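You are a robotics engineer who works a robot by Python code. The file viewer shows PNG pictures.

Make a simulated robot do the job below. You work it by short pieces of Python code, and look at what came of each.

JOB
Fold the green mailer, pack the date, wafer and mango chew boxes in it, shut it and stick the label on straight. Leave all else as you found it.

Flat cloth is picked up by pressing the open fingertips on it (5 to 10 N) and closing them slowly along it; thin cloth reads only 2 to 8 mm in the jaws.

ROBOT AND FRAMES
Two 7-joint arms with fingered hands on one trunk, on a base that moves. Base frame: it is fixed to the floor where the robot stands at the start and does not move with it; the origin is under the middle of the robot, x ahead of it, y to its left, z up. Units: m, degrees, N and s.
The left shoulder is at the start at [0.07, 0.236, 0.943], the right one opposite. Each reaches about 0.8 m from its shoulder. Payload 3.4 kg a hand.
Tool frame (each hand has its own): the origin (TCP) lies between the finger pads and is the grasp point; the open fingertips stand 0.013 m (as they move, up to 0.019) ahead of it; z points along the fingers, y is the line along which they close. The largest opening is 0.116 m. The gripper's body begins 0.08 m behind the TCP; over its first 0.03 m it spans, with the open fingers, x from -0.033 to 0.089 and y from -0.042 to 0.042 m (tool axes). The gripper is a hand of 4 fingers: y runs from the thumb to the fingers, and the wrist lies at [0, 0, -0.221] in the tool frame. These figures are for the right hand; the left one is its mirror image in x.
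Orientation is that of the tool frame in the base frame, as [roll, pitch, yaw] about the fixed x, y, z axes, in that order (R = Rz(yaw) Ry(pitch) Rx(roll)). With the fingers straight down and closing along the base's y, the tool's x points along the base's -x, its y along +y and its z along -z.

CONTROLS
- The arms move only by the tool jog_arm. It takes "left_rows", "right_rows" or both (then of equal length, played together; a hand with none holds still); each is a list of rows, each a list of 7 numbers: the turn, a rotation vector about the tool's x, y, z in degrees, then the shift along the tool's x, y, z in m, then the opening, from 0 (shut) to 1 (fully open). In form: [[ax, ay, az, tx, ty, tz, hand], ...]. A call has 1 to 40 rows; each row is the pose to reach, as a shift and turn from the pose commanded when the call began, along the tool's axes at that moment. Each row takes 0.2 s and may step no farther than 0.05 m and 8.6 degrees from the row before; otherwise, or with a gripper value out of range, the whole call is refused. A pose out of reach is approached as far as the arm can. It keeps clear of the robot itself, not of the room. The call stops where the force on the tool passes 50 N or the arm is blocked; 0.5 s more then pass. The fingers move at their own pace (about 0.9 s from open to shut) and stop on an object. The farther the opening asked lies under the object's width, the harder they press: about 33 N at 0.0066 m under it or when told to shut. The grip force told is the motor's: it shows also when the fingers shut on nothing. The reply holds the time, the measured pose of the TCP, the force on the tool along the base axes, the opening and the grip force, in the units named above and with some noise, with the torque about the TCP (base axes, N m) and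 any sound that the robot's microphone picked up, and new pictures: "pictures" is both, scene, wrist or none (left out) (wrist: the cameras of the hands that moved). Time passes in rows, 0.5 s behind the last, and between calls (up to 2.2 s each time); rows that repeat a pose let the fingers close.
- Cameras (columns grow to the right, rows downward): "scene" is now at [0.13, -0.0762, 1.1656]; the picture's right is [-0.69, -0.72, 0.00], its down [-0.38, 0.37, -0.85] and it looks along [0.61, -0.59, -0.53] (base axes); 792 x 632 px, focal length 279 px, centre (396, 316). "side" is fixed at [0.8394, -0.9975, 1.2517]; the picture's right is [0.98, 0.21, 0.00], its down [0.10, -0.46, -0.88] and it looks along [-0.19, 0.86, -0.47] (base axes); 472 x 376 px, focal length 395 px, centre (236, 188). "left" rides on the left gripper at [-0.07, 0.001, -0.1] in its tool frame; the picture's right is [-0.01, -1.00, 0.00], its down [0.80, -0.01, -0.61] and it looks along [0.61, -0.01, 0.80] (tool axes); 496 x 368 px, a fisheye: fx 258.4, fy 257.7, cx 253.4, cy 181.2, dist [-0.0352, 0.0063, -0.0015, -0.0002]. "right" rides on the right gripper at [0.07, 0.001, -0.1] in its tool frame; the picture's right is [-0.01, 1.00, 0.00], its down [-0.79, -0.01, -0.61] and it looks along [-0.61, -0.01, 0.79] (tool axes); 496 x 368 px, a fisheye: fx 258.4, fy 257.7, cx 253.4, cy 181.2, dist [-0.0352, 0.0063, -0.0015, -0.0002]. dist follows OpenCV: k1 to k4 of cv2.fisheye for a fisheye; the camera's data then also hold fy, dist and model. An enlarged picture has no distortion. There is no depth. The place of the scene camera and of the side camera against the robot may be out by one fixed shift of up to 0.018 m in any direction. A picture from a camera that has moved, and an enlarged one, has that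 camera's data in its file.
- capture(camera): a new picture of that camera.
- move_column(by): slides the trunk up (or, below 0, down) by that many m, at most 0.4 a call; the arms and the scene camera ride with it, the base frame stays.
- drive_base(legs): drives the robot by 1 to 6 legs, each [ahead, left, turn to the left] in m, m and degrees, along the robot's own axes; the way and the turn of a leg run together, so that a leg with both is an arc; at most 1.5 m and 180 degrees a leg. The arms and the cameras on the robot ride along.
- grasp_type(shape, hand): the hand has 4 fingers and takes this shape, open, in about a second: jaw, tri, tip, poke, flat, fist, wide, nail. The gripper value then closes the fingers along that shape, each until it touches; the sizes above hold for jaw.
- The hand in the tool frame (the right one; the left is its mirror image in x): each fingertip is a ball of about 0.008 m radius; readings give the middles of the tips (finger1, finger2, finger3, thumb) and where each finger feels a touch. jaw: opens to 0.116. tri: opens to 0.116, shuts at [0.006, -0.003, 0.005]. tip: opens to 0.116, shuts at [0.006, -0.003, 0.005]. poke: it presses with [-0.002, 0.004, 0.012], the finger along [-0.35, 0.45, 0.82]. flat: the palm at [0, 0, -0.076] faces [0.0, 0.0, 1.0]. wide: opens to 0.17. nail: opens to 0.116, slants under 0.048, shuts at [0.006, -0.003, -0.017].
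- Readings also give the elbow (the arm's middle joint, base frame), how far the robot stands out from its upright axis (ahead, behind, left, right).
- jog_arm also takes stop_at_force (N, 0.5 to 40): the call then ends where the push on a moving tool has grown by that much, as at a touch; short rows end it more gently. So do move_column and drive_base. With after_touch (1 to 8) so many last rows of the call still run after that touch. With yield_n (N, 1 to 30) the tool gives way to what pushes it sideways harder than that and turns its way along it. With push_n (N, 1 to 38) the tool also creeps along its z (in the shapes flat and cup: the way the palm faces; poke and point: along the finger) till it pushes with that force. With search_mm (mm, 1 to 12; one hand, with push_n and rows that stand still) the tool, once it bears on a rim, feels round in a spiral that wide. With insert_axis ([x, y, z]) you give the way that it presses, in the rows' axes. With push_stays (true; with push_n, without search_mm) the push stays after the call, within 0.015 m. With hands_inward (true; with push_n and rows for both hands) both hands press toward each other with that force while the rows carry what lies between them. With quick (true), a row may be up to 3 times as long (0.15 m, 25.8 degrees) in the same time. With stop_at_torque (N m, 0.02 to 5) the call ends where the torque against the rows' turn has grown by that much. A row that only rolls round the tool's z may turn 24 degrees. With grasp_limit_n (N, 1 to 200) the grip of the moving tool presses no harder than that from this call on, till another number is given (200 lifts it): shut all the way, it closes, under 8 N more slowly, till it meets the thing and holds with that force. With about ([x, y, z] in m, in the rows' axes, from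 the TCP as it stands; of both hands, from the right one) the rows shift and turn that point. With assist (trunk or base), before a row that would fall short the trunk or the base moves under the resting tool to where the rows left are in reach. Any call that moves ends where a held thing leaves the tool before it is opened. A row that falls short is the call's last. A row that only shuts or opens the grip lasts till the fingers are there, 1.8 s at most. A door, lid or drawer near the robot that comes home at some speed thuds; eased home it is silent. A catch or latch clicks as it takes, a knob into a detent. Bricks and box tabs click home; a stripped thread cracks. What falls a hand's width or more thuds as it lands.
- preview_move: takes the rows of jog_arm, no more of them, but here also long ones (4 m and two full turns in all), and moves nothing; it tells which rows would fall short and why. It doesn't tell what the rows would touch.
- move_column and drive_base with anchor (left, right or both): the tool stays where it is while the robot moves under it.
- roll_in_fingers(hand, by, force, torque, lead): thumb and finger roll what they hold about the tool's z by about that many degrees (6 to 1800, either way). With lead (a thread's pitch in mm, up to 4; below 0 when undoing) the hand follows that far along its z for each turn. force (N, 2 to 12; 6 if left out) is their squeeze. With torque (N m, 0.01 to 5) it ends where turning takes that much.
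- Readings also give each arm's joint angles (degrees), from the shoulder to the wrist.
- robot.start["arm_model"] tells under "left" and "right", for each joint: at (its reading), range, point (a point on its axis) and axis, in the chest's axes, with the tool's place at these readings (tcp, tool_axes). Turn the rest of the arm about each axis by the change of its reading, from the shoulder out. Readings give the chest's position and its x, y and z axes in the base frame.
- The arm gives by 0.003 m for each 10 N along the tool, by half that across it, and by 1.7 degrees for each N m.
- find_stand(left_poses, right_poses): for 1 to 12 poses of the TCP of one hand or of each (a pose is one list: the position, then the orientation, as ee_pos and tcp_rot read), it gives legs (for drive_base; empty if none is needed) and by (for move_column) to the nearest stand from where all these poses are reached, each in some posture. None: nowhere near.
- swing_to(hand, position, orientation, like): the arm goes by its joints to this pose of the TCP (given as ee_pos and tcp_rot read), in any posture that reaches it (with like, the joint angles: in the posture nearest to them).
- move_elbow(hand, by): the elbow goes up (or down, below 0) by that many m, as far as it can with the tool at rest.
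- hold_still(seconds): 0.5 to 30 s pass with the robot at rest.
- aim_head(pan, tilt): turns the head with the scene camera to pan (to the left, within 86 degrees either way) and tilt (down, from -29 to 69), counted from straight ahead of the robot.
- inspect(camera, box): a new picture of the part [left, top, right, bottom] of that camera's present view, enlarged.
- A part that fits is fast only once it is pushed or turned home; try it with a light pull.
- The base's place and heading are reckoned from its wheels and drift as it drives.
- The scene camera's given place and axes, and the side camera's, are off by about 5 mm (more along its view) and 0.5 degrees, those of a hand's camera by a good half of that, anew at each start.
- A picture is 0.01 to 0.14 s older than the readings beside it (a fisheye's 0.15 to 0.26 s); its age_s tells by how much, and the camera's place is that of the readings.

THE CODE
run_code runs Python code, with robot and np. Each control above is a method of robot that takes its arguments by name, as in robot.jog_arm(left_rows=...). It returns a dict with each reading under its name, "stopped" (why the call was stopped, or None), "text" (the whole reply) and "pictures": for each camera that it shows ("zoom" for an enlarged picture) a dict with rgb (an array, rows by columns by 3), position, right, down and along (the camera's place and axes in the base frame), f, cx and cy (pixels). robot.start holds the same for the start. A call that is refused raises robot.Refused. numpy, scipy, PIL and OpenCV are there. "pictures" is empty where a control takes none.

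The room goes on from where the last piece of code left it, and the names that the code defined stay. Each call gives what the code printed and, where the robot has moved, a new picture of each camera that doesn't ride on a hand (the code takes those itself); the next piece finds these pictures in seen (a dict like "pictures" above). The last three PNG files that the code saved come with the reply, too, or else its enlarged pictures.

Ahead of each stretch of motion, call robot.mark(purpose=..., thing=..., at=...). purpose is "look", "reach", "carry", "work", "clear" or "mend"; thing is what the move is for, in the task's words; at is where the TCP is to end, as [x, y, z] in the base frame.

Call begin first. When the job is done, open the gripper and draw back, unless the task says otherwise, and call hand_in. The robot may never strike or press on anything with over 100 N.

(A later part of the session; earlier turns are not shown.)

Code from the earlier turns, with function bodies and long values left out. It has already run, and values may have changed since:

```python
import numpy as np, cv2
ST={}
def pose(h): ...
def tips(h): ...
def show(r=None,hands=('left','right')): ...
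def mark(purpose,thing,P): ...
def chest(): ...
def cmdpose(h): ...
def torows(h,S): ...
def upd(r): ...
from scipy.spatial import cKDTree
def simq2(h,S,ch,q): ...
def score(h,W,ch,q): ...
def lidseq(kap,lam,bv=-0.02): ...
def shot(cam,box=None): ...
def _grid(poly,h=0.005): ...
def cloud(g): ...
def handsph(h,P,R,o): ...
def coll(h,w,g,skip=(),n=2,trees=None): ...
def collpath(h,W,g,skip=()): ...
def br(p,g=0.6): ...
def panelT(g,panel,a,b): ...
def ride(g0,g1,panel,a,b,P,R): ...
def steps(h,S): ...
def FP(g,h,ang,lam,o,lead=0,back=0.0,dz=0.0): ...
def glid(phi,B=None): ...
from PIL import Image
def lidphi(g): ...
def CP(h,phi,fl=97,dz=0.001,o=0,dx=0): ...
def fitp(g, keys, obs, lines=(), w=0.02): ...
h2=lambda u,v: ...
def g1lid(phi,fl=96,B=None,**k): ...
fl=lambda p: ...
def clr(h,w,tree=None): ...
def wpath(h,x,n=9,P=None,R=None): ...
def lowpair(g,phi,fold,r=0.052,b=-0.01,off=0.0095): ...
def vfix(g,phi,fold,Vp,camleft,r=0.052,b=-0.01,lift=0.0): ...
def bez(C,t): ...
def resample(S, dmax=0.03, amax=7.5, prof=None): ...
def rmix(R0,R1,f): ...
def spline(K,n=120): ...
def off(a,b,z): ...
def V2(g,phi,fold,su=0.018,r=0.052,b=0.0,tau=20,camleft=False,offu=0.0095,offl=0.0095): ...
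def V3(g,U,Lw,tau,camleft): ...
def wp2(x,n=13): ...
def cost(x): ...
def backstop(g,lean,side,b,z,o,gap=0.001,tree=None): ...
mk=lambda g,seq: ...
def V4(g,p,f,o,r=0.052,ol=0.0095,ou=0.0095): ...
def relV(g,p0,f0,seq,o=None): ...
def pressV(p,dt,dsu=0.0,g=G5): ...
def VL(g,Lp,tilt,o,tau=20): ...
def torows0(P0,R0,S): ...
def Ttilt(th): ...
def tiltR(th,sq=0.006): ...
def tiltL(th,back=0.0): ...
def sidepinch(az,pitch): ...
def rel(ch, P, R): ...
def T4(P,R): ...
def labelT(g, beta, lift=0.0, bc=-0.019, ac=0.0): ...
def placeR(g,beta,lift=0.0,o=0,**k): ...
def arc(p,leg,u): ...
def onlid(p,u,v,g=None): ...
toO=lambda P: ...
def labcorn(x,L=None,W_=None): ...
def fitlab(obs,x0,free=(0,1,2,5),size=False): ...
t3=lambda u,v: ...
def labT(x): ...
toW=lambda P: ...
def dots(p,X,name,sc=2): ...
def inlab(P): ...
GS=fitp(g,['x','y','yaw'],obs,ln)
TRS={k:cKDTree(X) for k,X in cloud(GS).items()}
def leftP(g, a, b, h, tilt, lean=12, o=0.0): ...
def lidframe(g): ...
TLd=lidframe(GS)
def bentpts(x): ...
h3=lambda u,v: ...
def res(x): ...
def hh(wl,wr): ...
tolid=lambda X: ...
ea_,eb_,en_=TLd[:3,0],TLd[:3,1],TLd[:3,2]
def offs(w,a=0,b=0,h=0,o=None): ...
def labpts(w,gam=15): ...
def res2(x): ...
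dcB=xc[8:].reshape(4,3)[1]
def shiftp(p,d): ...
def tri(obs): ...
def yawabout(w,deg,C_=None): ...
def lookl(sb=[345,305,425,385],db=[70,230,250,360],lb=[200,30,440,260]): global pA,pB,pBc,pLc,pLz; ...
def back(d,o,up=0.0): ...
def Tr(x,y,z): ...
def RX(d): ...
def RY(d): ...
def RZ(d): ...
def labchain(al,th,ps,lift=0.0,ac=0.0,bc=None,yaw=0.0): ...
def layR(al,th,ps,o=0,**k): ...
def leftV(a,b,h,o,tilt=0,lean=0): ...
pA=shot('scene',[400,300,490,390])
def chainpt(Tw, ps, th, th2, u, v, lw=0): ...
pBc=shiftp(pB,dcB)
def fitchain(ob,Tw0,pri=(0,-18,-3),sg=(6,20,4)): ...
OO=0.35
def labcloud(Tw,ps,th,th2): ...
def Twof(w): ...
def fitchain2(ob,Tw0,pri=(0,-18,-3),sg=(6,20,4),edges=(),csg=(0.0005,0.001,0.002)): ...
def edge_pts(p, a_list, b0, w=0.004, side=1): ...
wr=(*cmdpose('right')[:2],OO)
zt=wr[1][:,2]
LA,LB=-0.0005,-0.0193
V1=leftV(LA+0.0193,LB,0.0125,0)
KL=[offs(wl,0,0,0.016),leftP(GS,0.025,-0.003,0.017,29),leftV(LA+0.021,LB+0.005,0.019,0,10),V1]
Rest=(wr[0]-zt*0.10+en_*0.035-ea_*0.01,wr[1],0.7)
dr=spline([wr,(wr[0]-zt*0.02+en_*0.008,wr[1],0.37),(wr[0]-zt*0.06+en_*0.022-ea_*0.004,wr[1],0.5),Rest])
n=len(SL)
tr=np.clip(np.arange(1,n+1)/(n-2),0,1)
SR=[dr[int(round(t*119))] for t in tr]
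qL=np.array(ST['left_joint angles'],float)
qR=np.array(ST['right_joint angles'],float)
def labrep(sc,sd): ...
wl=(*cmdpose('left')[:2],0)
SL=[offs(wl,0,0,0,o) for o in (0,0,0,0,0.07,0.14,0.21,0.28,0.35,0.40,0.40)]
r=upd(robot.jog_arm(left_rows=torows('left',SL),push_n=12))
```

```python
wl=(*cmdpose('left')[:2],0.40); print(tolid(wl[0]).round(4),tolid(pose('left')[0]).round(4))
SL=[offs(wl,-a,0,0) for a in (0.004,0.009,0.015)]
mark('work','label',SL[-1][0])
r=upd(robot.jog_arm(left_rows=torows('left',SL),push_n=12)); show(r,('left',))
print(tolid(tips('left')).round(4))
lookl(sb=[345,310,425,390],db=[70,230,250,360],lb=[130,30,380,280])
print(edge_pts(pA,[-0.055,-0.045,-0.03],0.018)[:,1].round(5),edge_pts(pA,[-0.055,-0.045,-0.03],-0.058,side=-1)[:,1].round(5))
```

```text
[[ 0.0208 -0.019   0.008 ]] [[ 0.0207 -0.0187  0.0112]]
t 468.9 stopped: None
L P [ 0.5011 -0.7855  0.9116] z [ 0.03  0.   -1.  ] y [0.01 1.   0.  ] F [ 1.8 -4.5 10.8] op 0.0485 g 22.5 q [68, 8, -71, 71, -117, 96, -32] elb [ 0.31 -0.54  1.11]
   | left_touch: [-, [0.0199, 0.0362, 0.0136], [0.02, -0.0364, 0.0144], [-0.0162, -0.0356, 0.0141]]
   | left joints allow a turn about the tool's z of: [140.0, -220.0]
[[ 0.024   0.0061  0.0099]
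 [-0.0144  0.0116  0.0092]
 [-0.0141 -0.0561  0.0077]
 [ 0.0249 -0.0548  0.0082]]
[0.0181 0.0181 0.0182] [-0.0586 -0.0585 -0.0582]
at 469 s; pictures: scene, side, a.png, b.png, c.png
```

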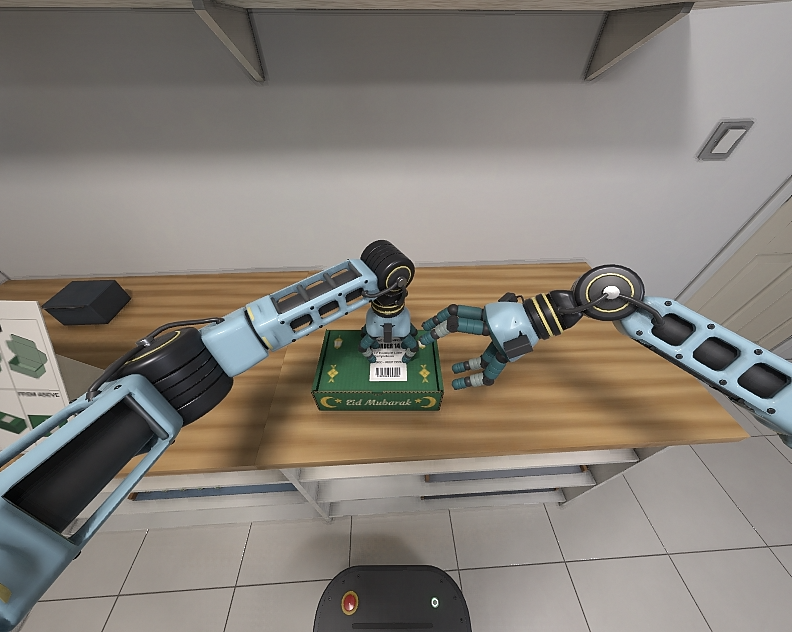

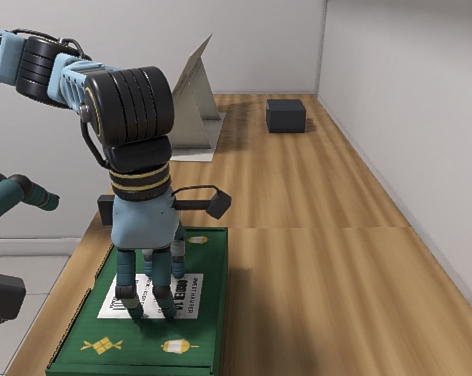

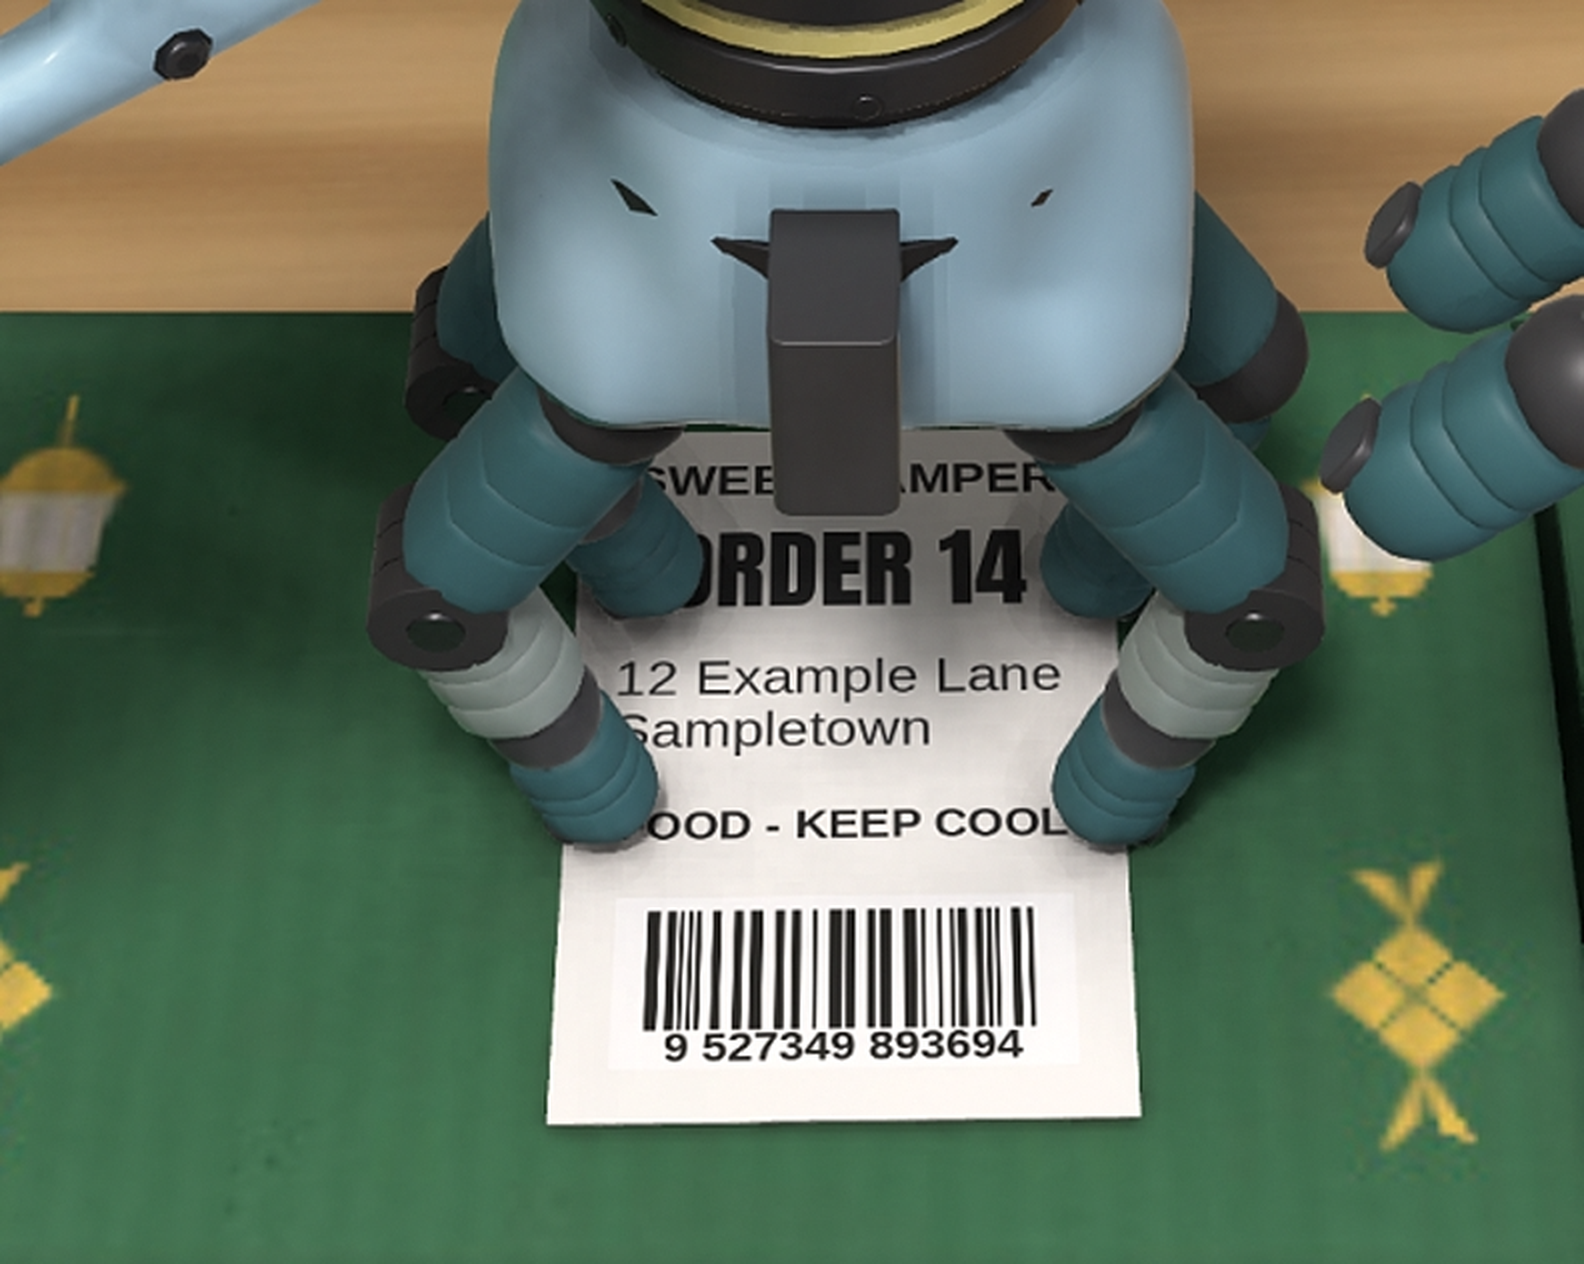

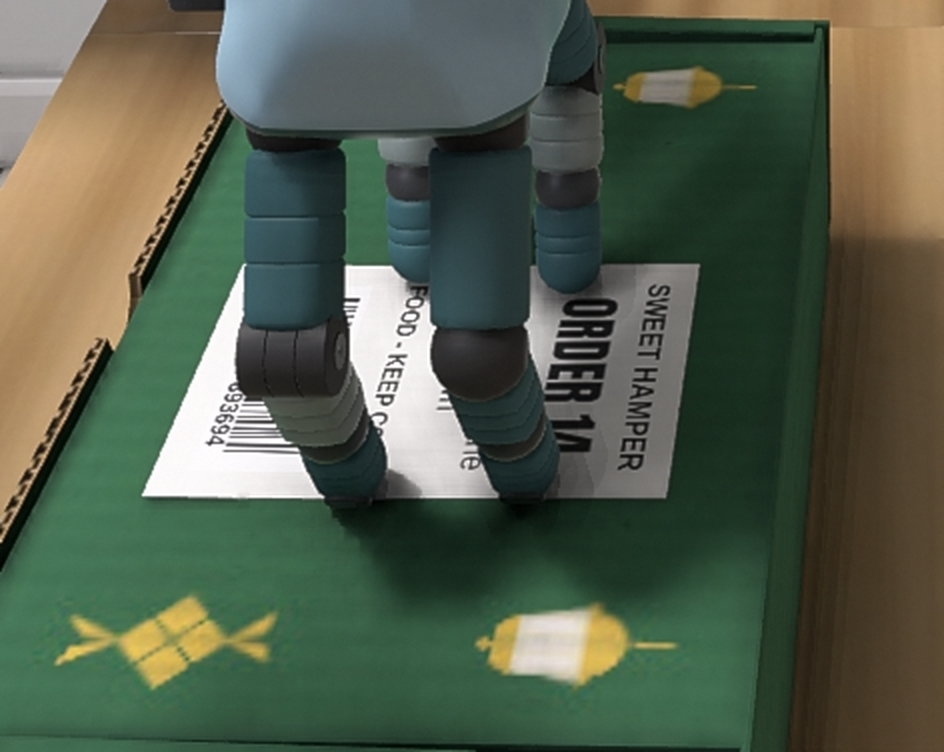

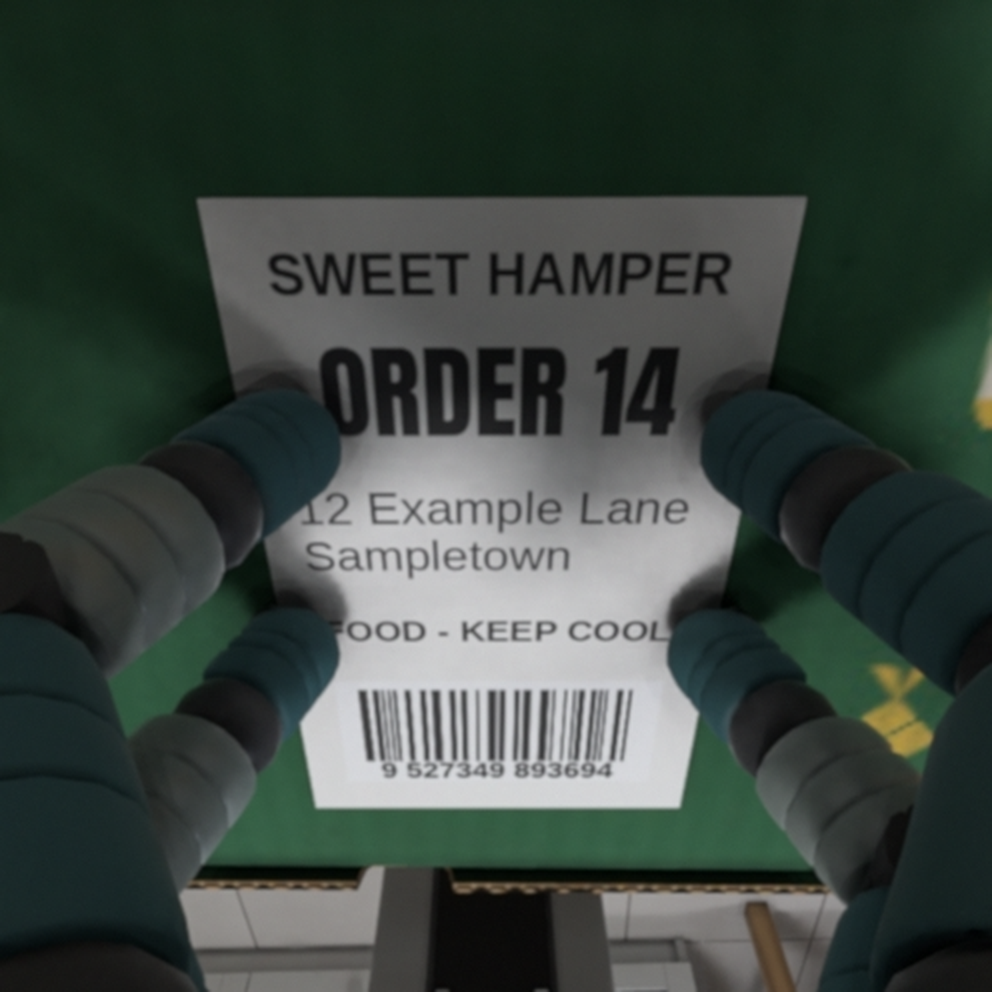

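```python
wl=(*cmdpose('left')[:2],0.40); c0=tolid(wl[0])[0]; print(c0.round(4),tolid(pose('left')[0]).round(4))
LA,LB=0.0005,-0.0194
def LV(a,b,hT,o=0):
    w=leftV(a,b,hT-0.005,o); return w
SL=[offs(wl,0,0,0.007),offs(wl,0,0,0.014),LV(c0[0]-0.006,c0[1],0.026,0.3),LV(LA-0.012,LB+0.010,0.027,0.12),LV(LA-0.024,LB+0.019,0.024,0),LV(LA-0.029,LB+0.023,0.0195,0),LV(LA-0.029,LB+0.023,0.0155,0)]
mark('reach','label',SL[-1][0])
r=upd(robot.jog_arm(left_rows=torows('left',SL))); show(r,('left',)); print(tolid(tips('left')).round(4))
pA=shot('scene',[345,310,425,390]); pB=shot('side',[70,230,250,360])
Image.fromarray(pA['rgb']).resize((1584,1264),Image.LANCZOS).save('a.png'); Image.fromarray(pB['rgb']).resize((944,752),Image.LANCZOS).save('b.png')
```

```text
[ 0.005  -0.021   0.0101] [[ 0.0053 -0.0216  0.0133]]
t 469.8 stopped: stopped in row 2 (left hand): the held thing left the tool; the commanded pose is now the measured one
L P [ 0.5002 -0.7842  0.9126] z [ 0.03  0.01 -1.  ] y [0.01 1.   0.01] F [1.7 0.1 8.2] op 0.0443 g 0.0 q [68, 8, -71, 71, -117, 96, -32] elb [ 0.31 -0.54  1.11]
   | left_touch: [[-0.017, 0.0324, 0.0135], [0.0214, 0.032, 0.0127], [0.0177, -0.0329, 0.0131], [-0.0156, -0.0333, 0.013]]
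   | left joints allow a turn about the tool's z of: [140.0, -220.0]
   | stopped in row 2 (left hand): the held thing left the tool; the commanded pose is now the measured one
[[ 0.0225  0.0088  0.0111]
 [-0.0138  0.0089  0.0111]
 [-0.0148 -0.0515  0.0103]
 [ 0.0241 -0.05    0.0106]]
at 470 s; pictures: scene, side, a.png, b.png
```

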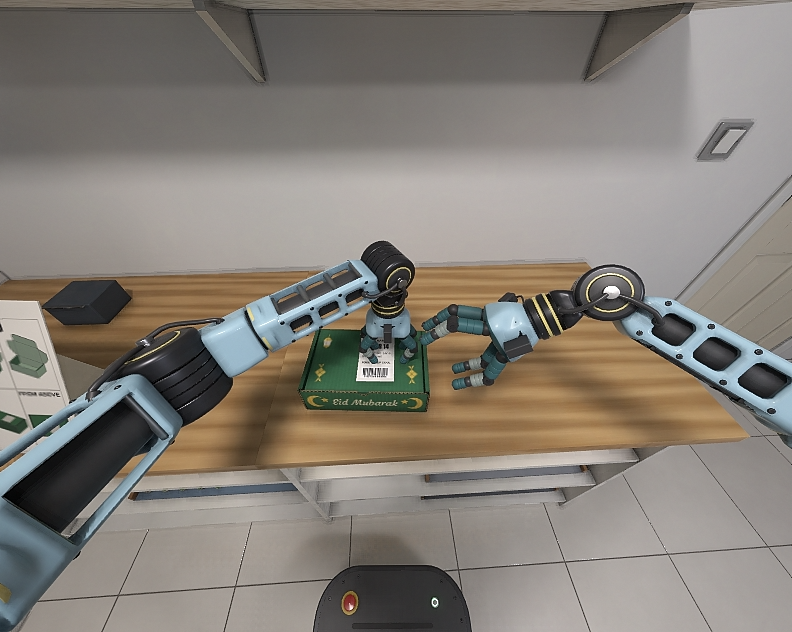

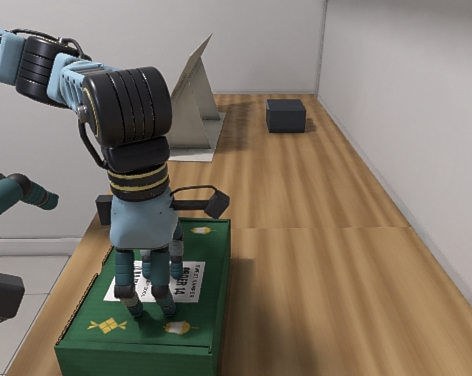

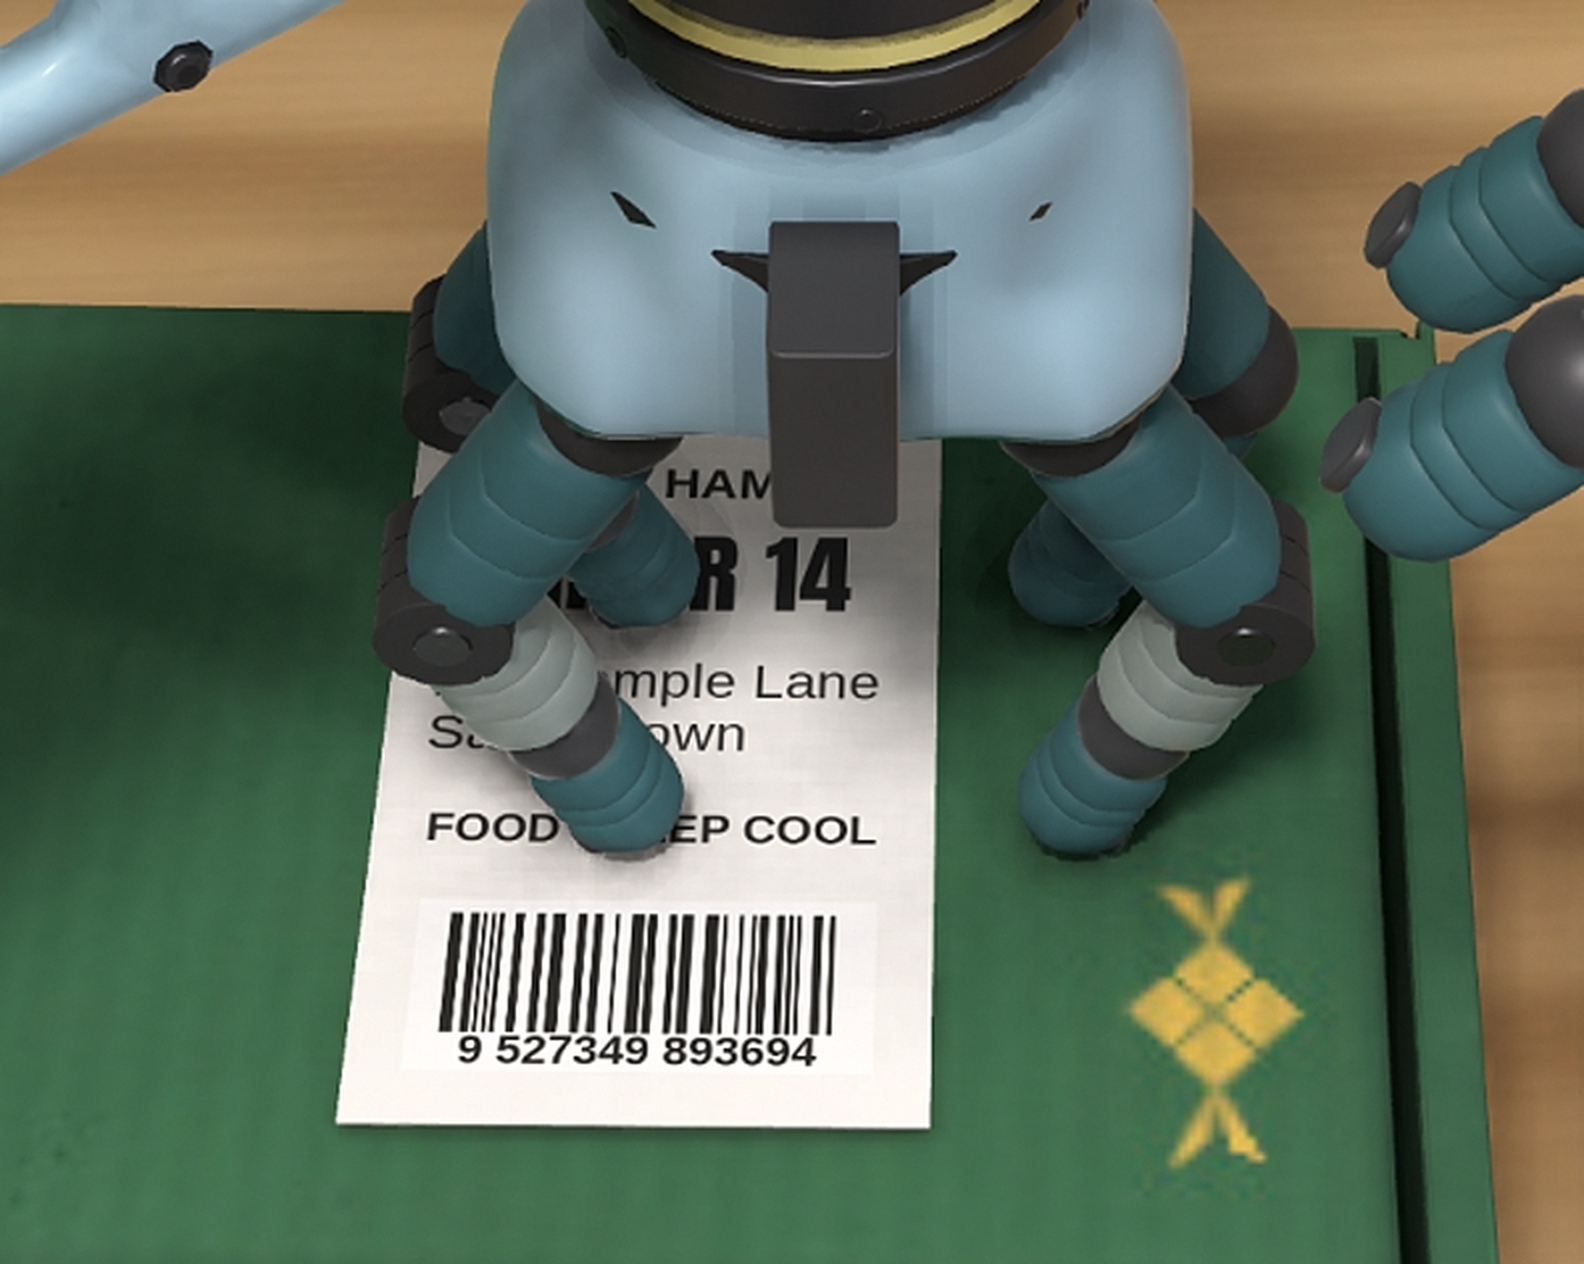

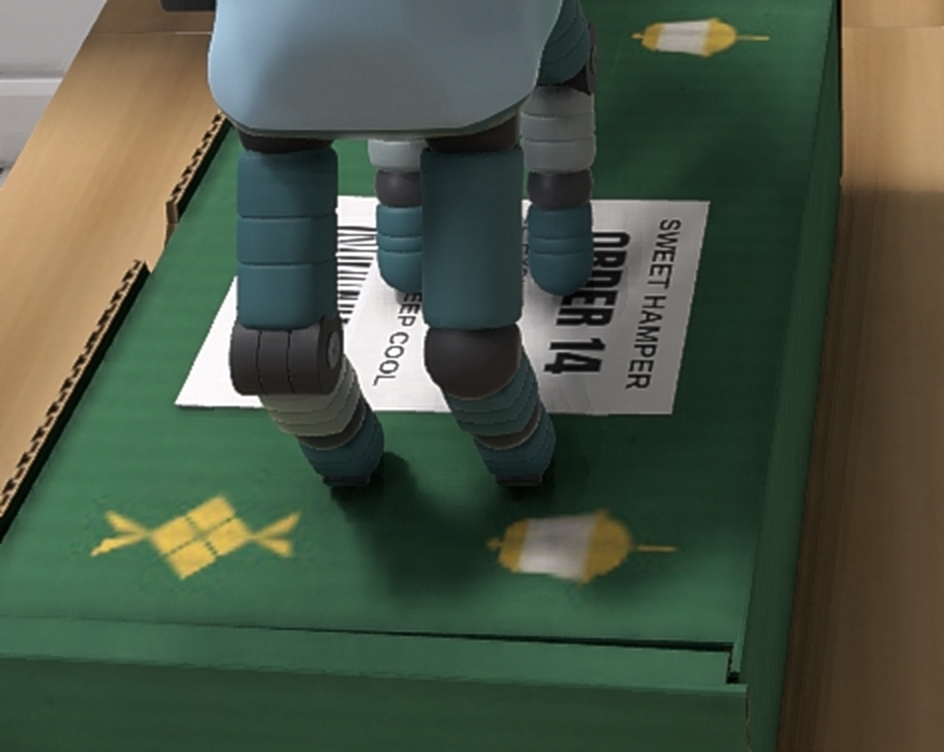

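```python
pBc=shiftp(pB,dcB)
pW=shot('scene',[285,315,445,420]); Image.fromarray(pW['rgb']).resize((1584,1264),Image.LANCZOS).save('a.png')
pW2=shot('side',[40,200,260,376]); Image.fromarray(pW2['rgb']).resize((472*3,376*3),Image.LANCZOS).save('b.png')
print('ket R',onlid(pA,*h2(1215,1013))[1].round(4),'back',onlid(pA,*h2(0,304))[1].round(4),onlid(pA,*h2(400,311))[1].round(4),onlid(pA,*h2(1330,329))[1].round(4))
print('label',onlid(pA,*h2(336,1123))[1].round(4),onlid(pA,*h2(930,1128))[1].round(4),onlid(pA,*h2(941,445))[1].round(4),onlid(pA,*h2(418,450))[1].round(4))
print('side',[onlid(pBc,*h2(*uv))[1].round(4) for uv in((200,535),(487,545),(632,36),(176,405),(672,414),(710,201))])
```

```text
ket R [-0.0414 -0.0683] back [0.0812 0.1095] [0.0799 0.0493] [ 0.0765 -0.0905]
label [-0.0577  0.0458] [-0.0584 -0.0308] [ 0.0542 -0.0321] [0.0532 0.0444]
side [array([-0.041 , -0.0685]), array([ 0.022 , -0.0704]), array([0.0252, 0.1226]), array([-0.0597, -0.0297]), array([ 0.0568, -0.0315]), array([0.0569, 0.0456])]
at 470 s; pictures: a.png, b.png
```

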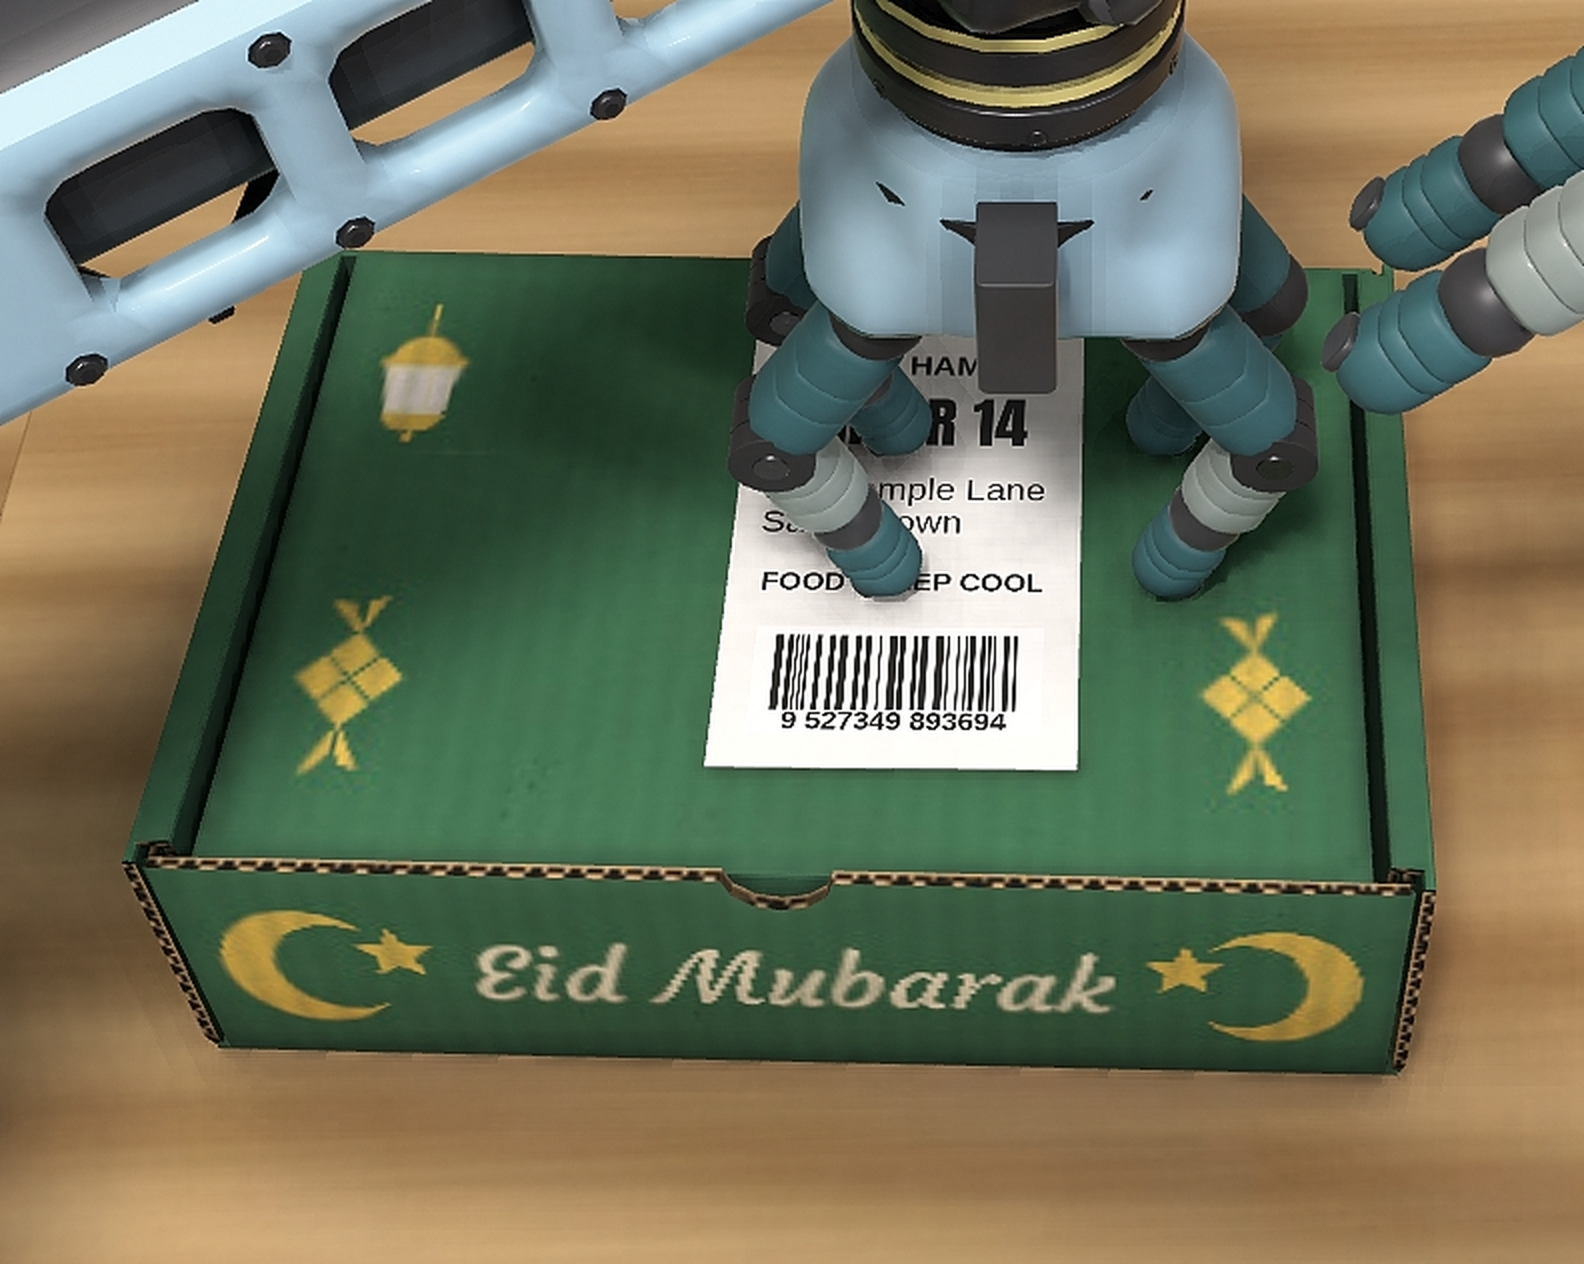

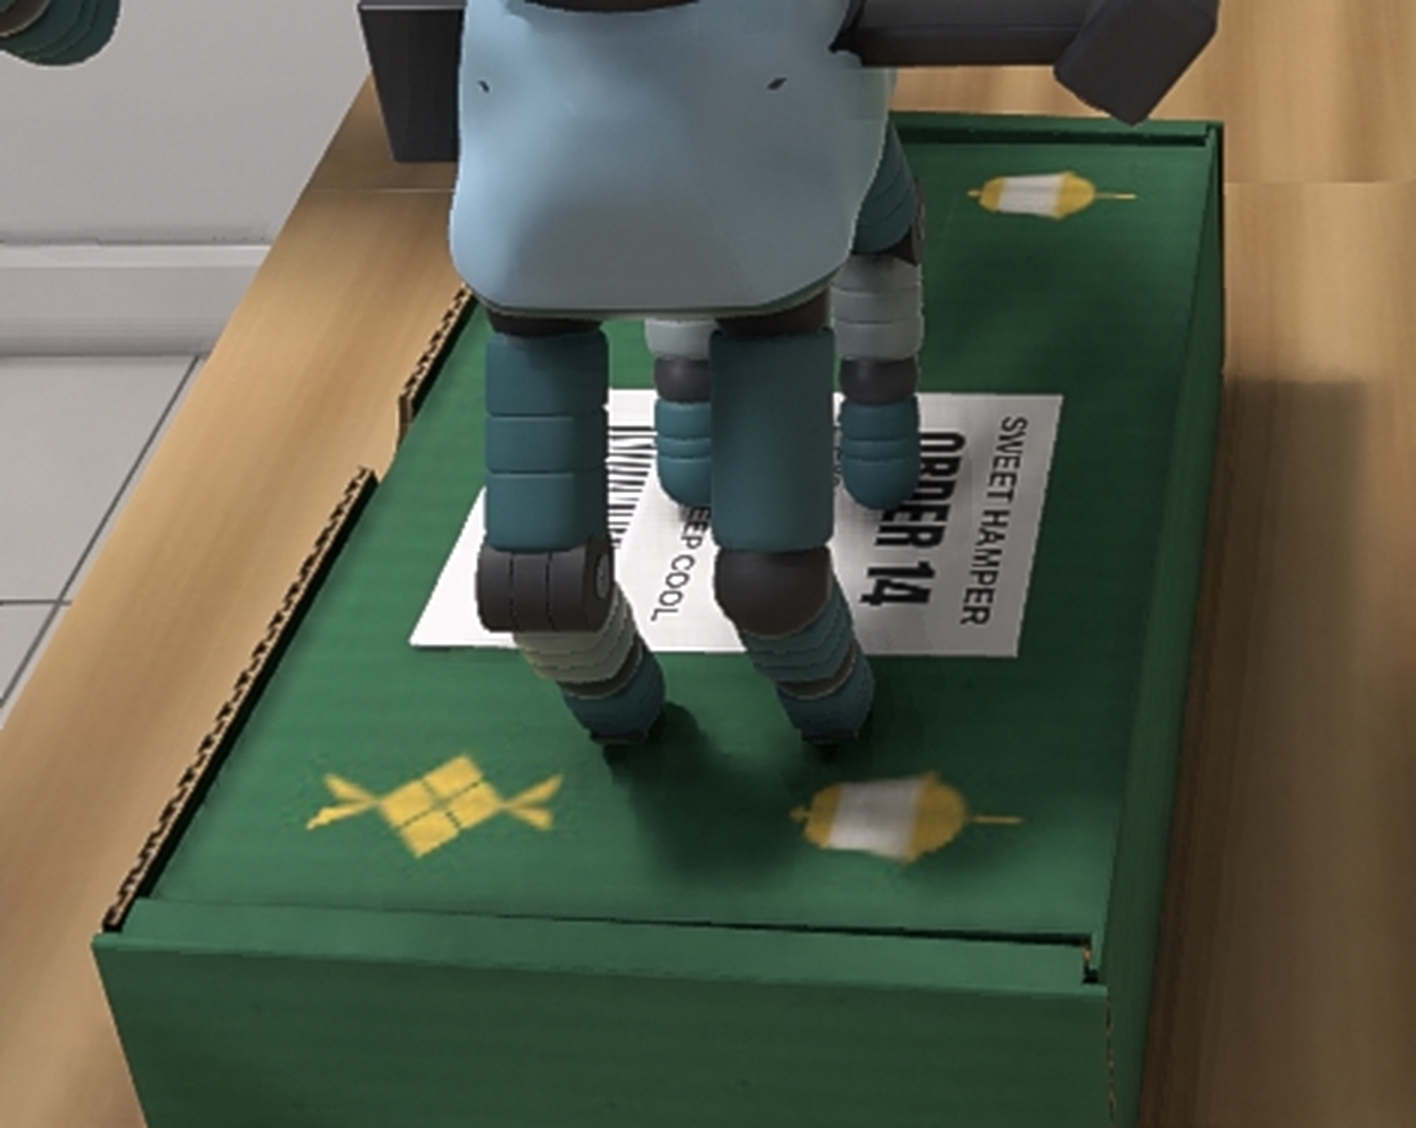

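```python
TLd_old=TLd.copy()
GS=dict(GS); sh=TLd[:3,:3]@np.array([-0.0006,0.0265,0]); GS['x']+=sh[0]; GS['y']+=sh[1]; GS['yaw']-=1.35
TLd=lidframe(GS); ea_,eb_,en_=TLd[:3,0],TLd[:3,1],TLd[:3,2]; TRS={k:cKDTree(X) for k,X in cloud(GS).items()}
print([onlid(pW,*h2(*uv))[1].round(4) for uv in((349,679),(1255,697),(405,441),(704,766),(1078,770))])
print(edge_pts(pA,[-0.055,-0.045,-0.03,-0.015,0,0.008],0.018)[:,1].round(5),edge_pts(pA,[-0.055,-0.045,-0.03,-0.015,0,0.015,0.03,0.05],-0.058,side=-1)[:,1].round(5))
wl=(*cmdpose('left')[:2],0.40); c0=tolid(wl[0])[0]; print(c0.round(4),tolid(pose('left')[0]).round(4))
LA,LB=0.0005,-0.0194
SL=[offs(wl,0,0,0.007),offs(wl,0,0,0.014),LV(c0[0]-0.005,c0[1]+0.006,0.030,0.36),LV(LA-0.010,LB-0.010,0.031,0.2),LV(LA-0.019,LB+0.007,0.029,0.05),LV(LA-0.026,LB+0.019,0.025,0),LV(LA-0.029,LB+0.023,0.020,0),LV(LA-0.029,LB+0.023,0.0158,0)]
print([ (round(e,4)) for q,e,a in simq2('left',SL,chest(),np.array(ST['left_joint angles'],float))])
mark('reach','label',SL[-1][0])
r=upd(robot.jog_arm(left_rows=torows('left',SL))); show(r,('left',)); print(tolid(tips('left')).round(4))
pA=shot('scene',[335,310,415,390]); pB=shot('side',[70,220,250,350])
Image.fromarray(pA['rgb']).resize((1584,1264),Image.LANCZOS).save('a.png'); Image.fromarray(pB['rgb']).resize((944,752),Image.LANCZOS).save('b.png')
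```

```text
[array([-0.0386,  0.0953]), array([-0.0385, -0.0957]), array([0.0237, 0.0955]), array([-0.0574,  0.0181]), array([-0.0566, -0.0589])]
[0.018  0.018  0.0181 0.0182 0.0185 0.0185] [-0.0586 -0.0585 -0.0584 -0.0582 -0.058  -0.0577 -0.0577 -0.0575]
[ 0.0058 -0.0468  0.0119] [[ 0.0061 -0.0468  0.0143]]
[np.float64(0.0), np.float64(0.0), np.float64(0.0), np.float64(0.0), np.float64(0.0), np.float64(0.0), np.float64(0.0), np.float64(0.0)]
t 472.0 stopped: None
L P [ 0.4676 -0.7304  0.9132] z [ 0.03  0.   -1.  ] y [0.04 1.   0.  ] F [ 0.6 -0.7  3.3] op 0.0 g 3.0 q [65, 22, -70, 90, -115, 98, -30] elb [ 0.3  -0.48  1.1 ]
   | left_touch: [-, -, [0.0224, -0.0093, 0.0144], [-0.0169, -0.0041, 0.0107]]
   | left joints allow a turn about the tool's z of: [140.0, -210.0]
[[-0.0091  0.0146  0.0109]
 [-0.0479  0.0136  0.0108]
 [-0.0473 -0.0019  0.0115]
 [-0.0093 -0.0005  0.0113]]
at 472 s; pictures: scene, side, a.png, b.png
```

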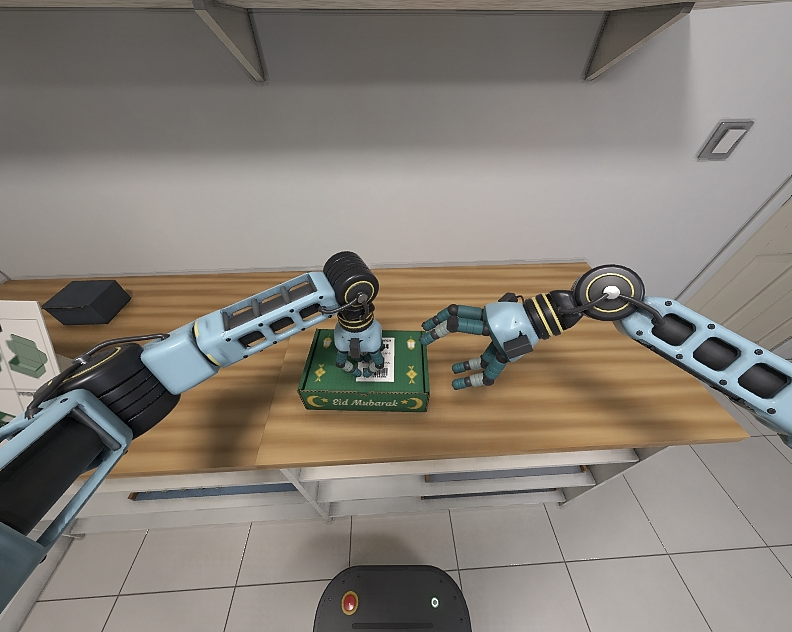

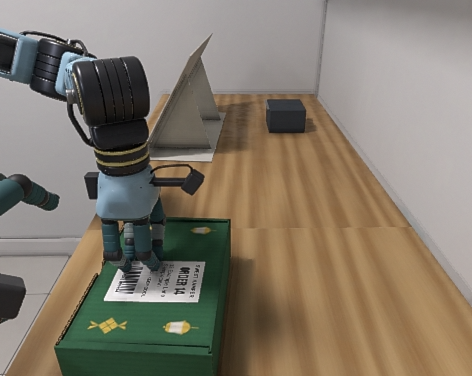

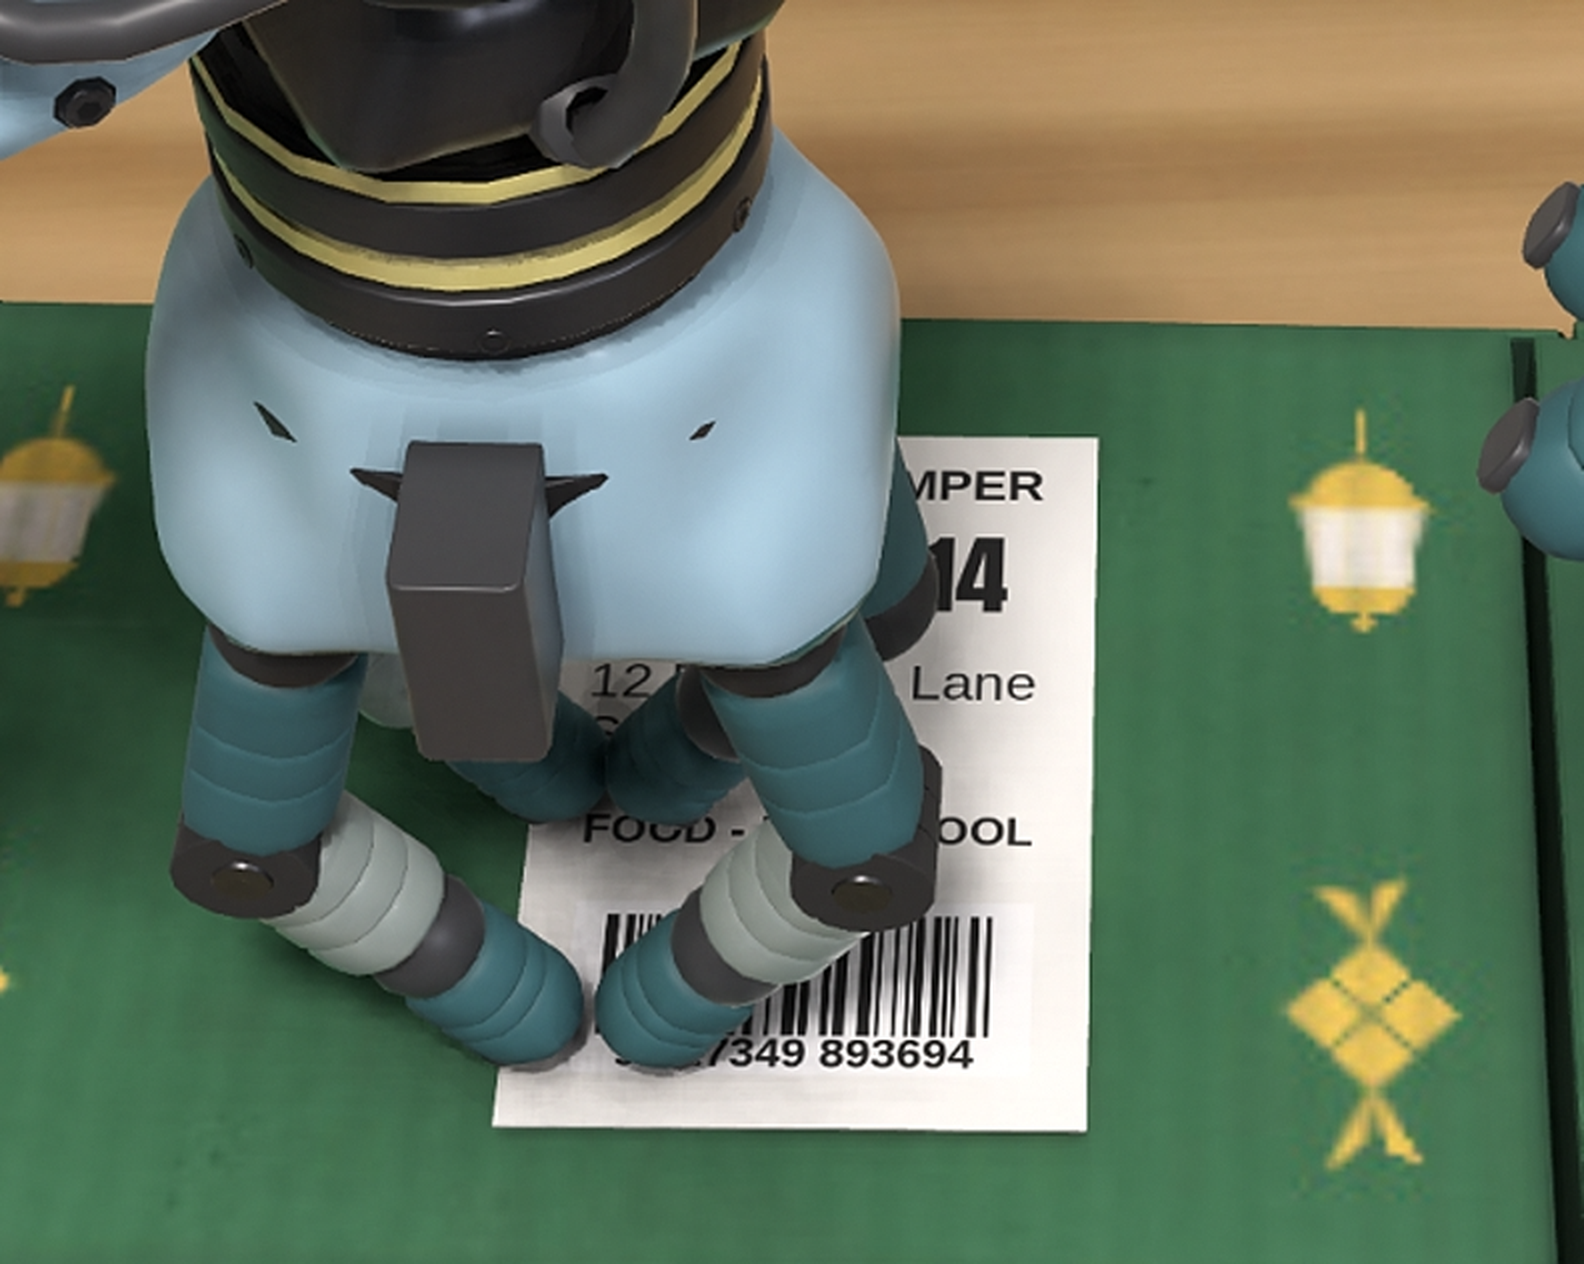

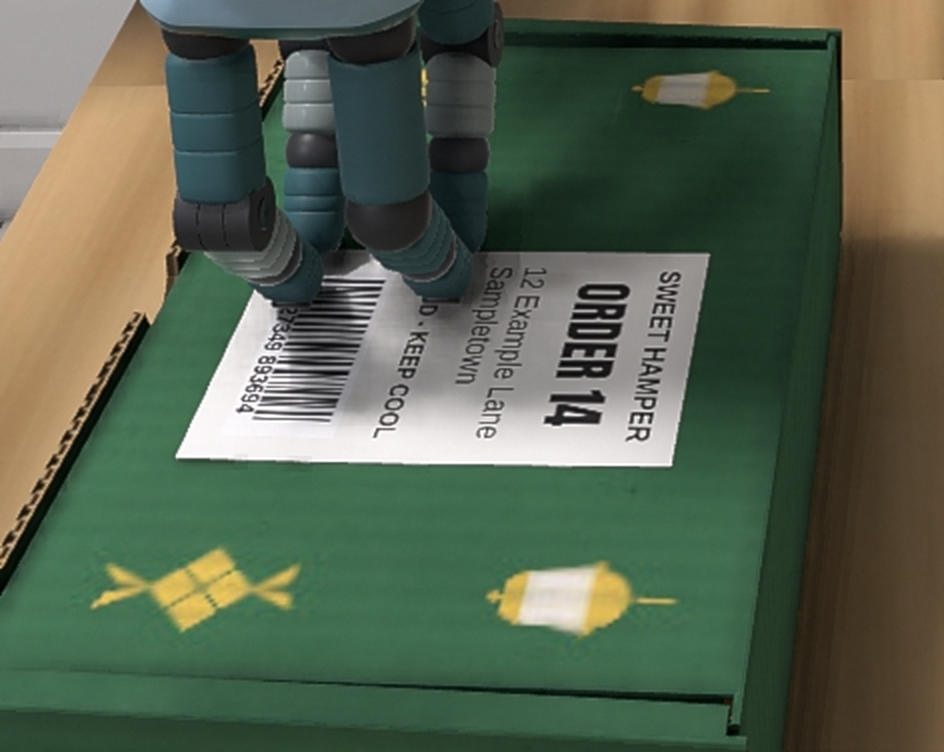

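```python
wl=(*cmdpose('left')[:2],0); c0=tolid(wl[0])[0]; print(c0.round(4),tolid(pose('left')[0]).round(4))
path=[(-0.029,0.022),(-0.029,0.020),(-0.029,0.013),(-0.029,0.004),(-0.029,-0.005),(-0.029,-0.014),(-0.029,-0.021),(-0.028,-0.023),(-0.020,-0.023),(-0.009,-0.023),(0.002,-0.023),(0.013,-0.023),(0.023,-0.023),(0.029,-0.022),(0.030,-0.017),(0.030,-0.008),(0.030,0.001),(0.030,0.010),(0.030,0.018),(0.030,0.022)]
SL=[offs(wl,LA+a-c0[0],LB+b-c0[1],0) for a,b in path]
mark('work','label',SL[-1][0])
r=upd(robot.jog_arm(left_rows=torows('left',SL),push_n=12)); show(r,('left',)); print(tolid(tips('left')).round(4)); print([l for l in r['text'].split('\n') if 'force' in l or 'heard' in l])
pA=shot('scene',[335,310,415,390]); pB=shot('side',[70,220,250,350])
Image.fromarray(pA['rgb']).resize((1584,1264),Image.LANCZOS).save('a.png'); Image.fromarray(pB['rgb']).resize((944,752),Image.LANCZOS).save('b.png')
print(edge_pts(pA,[-0.055,-0.045,-0.03,-0.015],0.018)[:,1].round(5),edge_pts(pA,[-0.055,-0.045,-0.03,-0.015,0,0.015,0.03,0.05],-0.058,side=-1)[:,1].round(5))
```

```text
[-0.0285  0.006   0.015 ] [[-0.0284  0.0059  0.016 ]]
t 476.5 stopped: None
L P [ 0.5263 -0.7387  0.9129] z [ 0.03 -0.   -1.  ] y [ 0.04  1.   -0.  ] F [ 0.3 -5.5 13.4] op 0.0 g 28.4 q [70, 14, -71, 70, -114, 94, -40] elb [ 0.31 -0.51  1.12]
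   | left joints allow a turn about the tool's z of: [130.0, -230.0]
[[ 0.0503  0.0057  0.0098]
 [ 0.0118  0.0044  0.0093]
 [ 0.0119 -0.0052  0.0109]
 [ 0.0495 -0.0034  0.0099]]
['left_ft_force: [1.6, -5.3, 13.4]', 'left_grip_force: 28.4', 'right_ft_force: [-0.4, -0.4, 0.2]', 'right_grip_force: 0.0']
[0.0144 0.0148 0.015  0.0154] [-0.0582 -0.0616 -0.0613 -0.0609 -0.0606 -0.0603 -0.06   -0.0596]
at 476 s; pictures: scene, side, a.png, b.png
```

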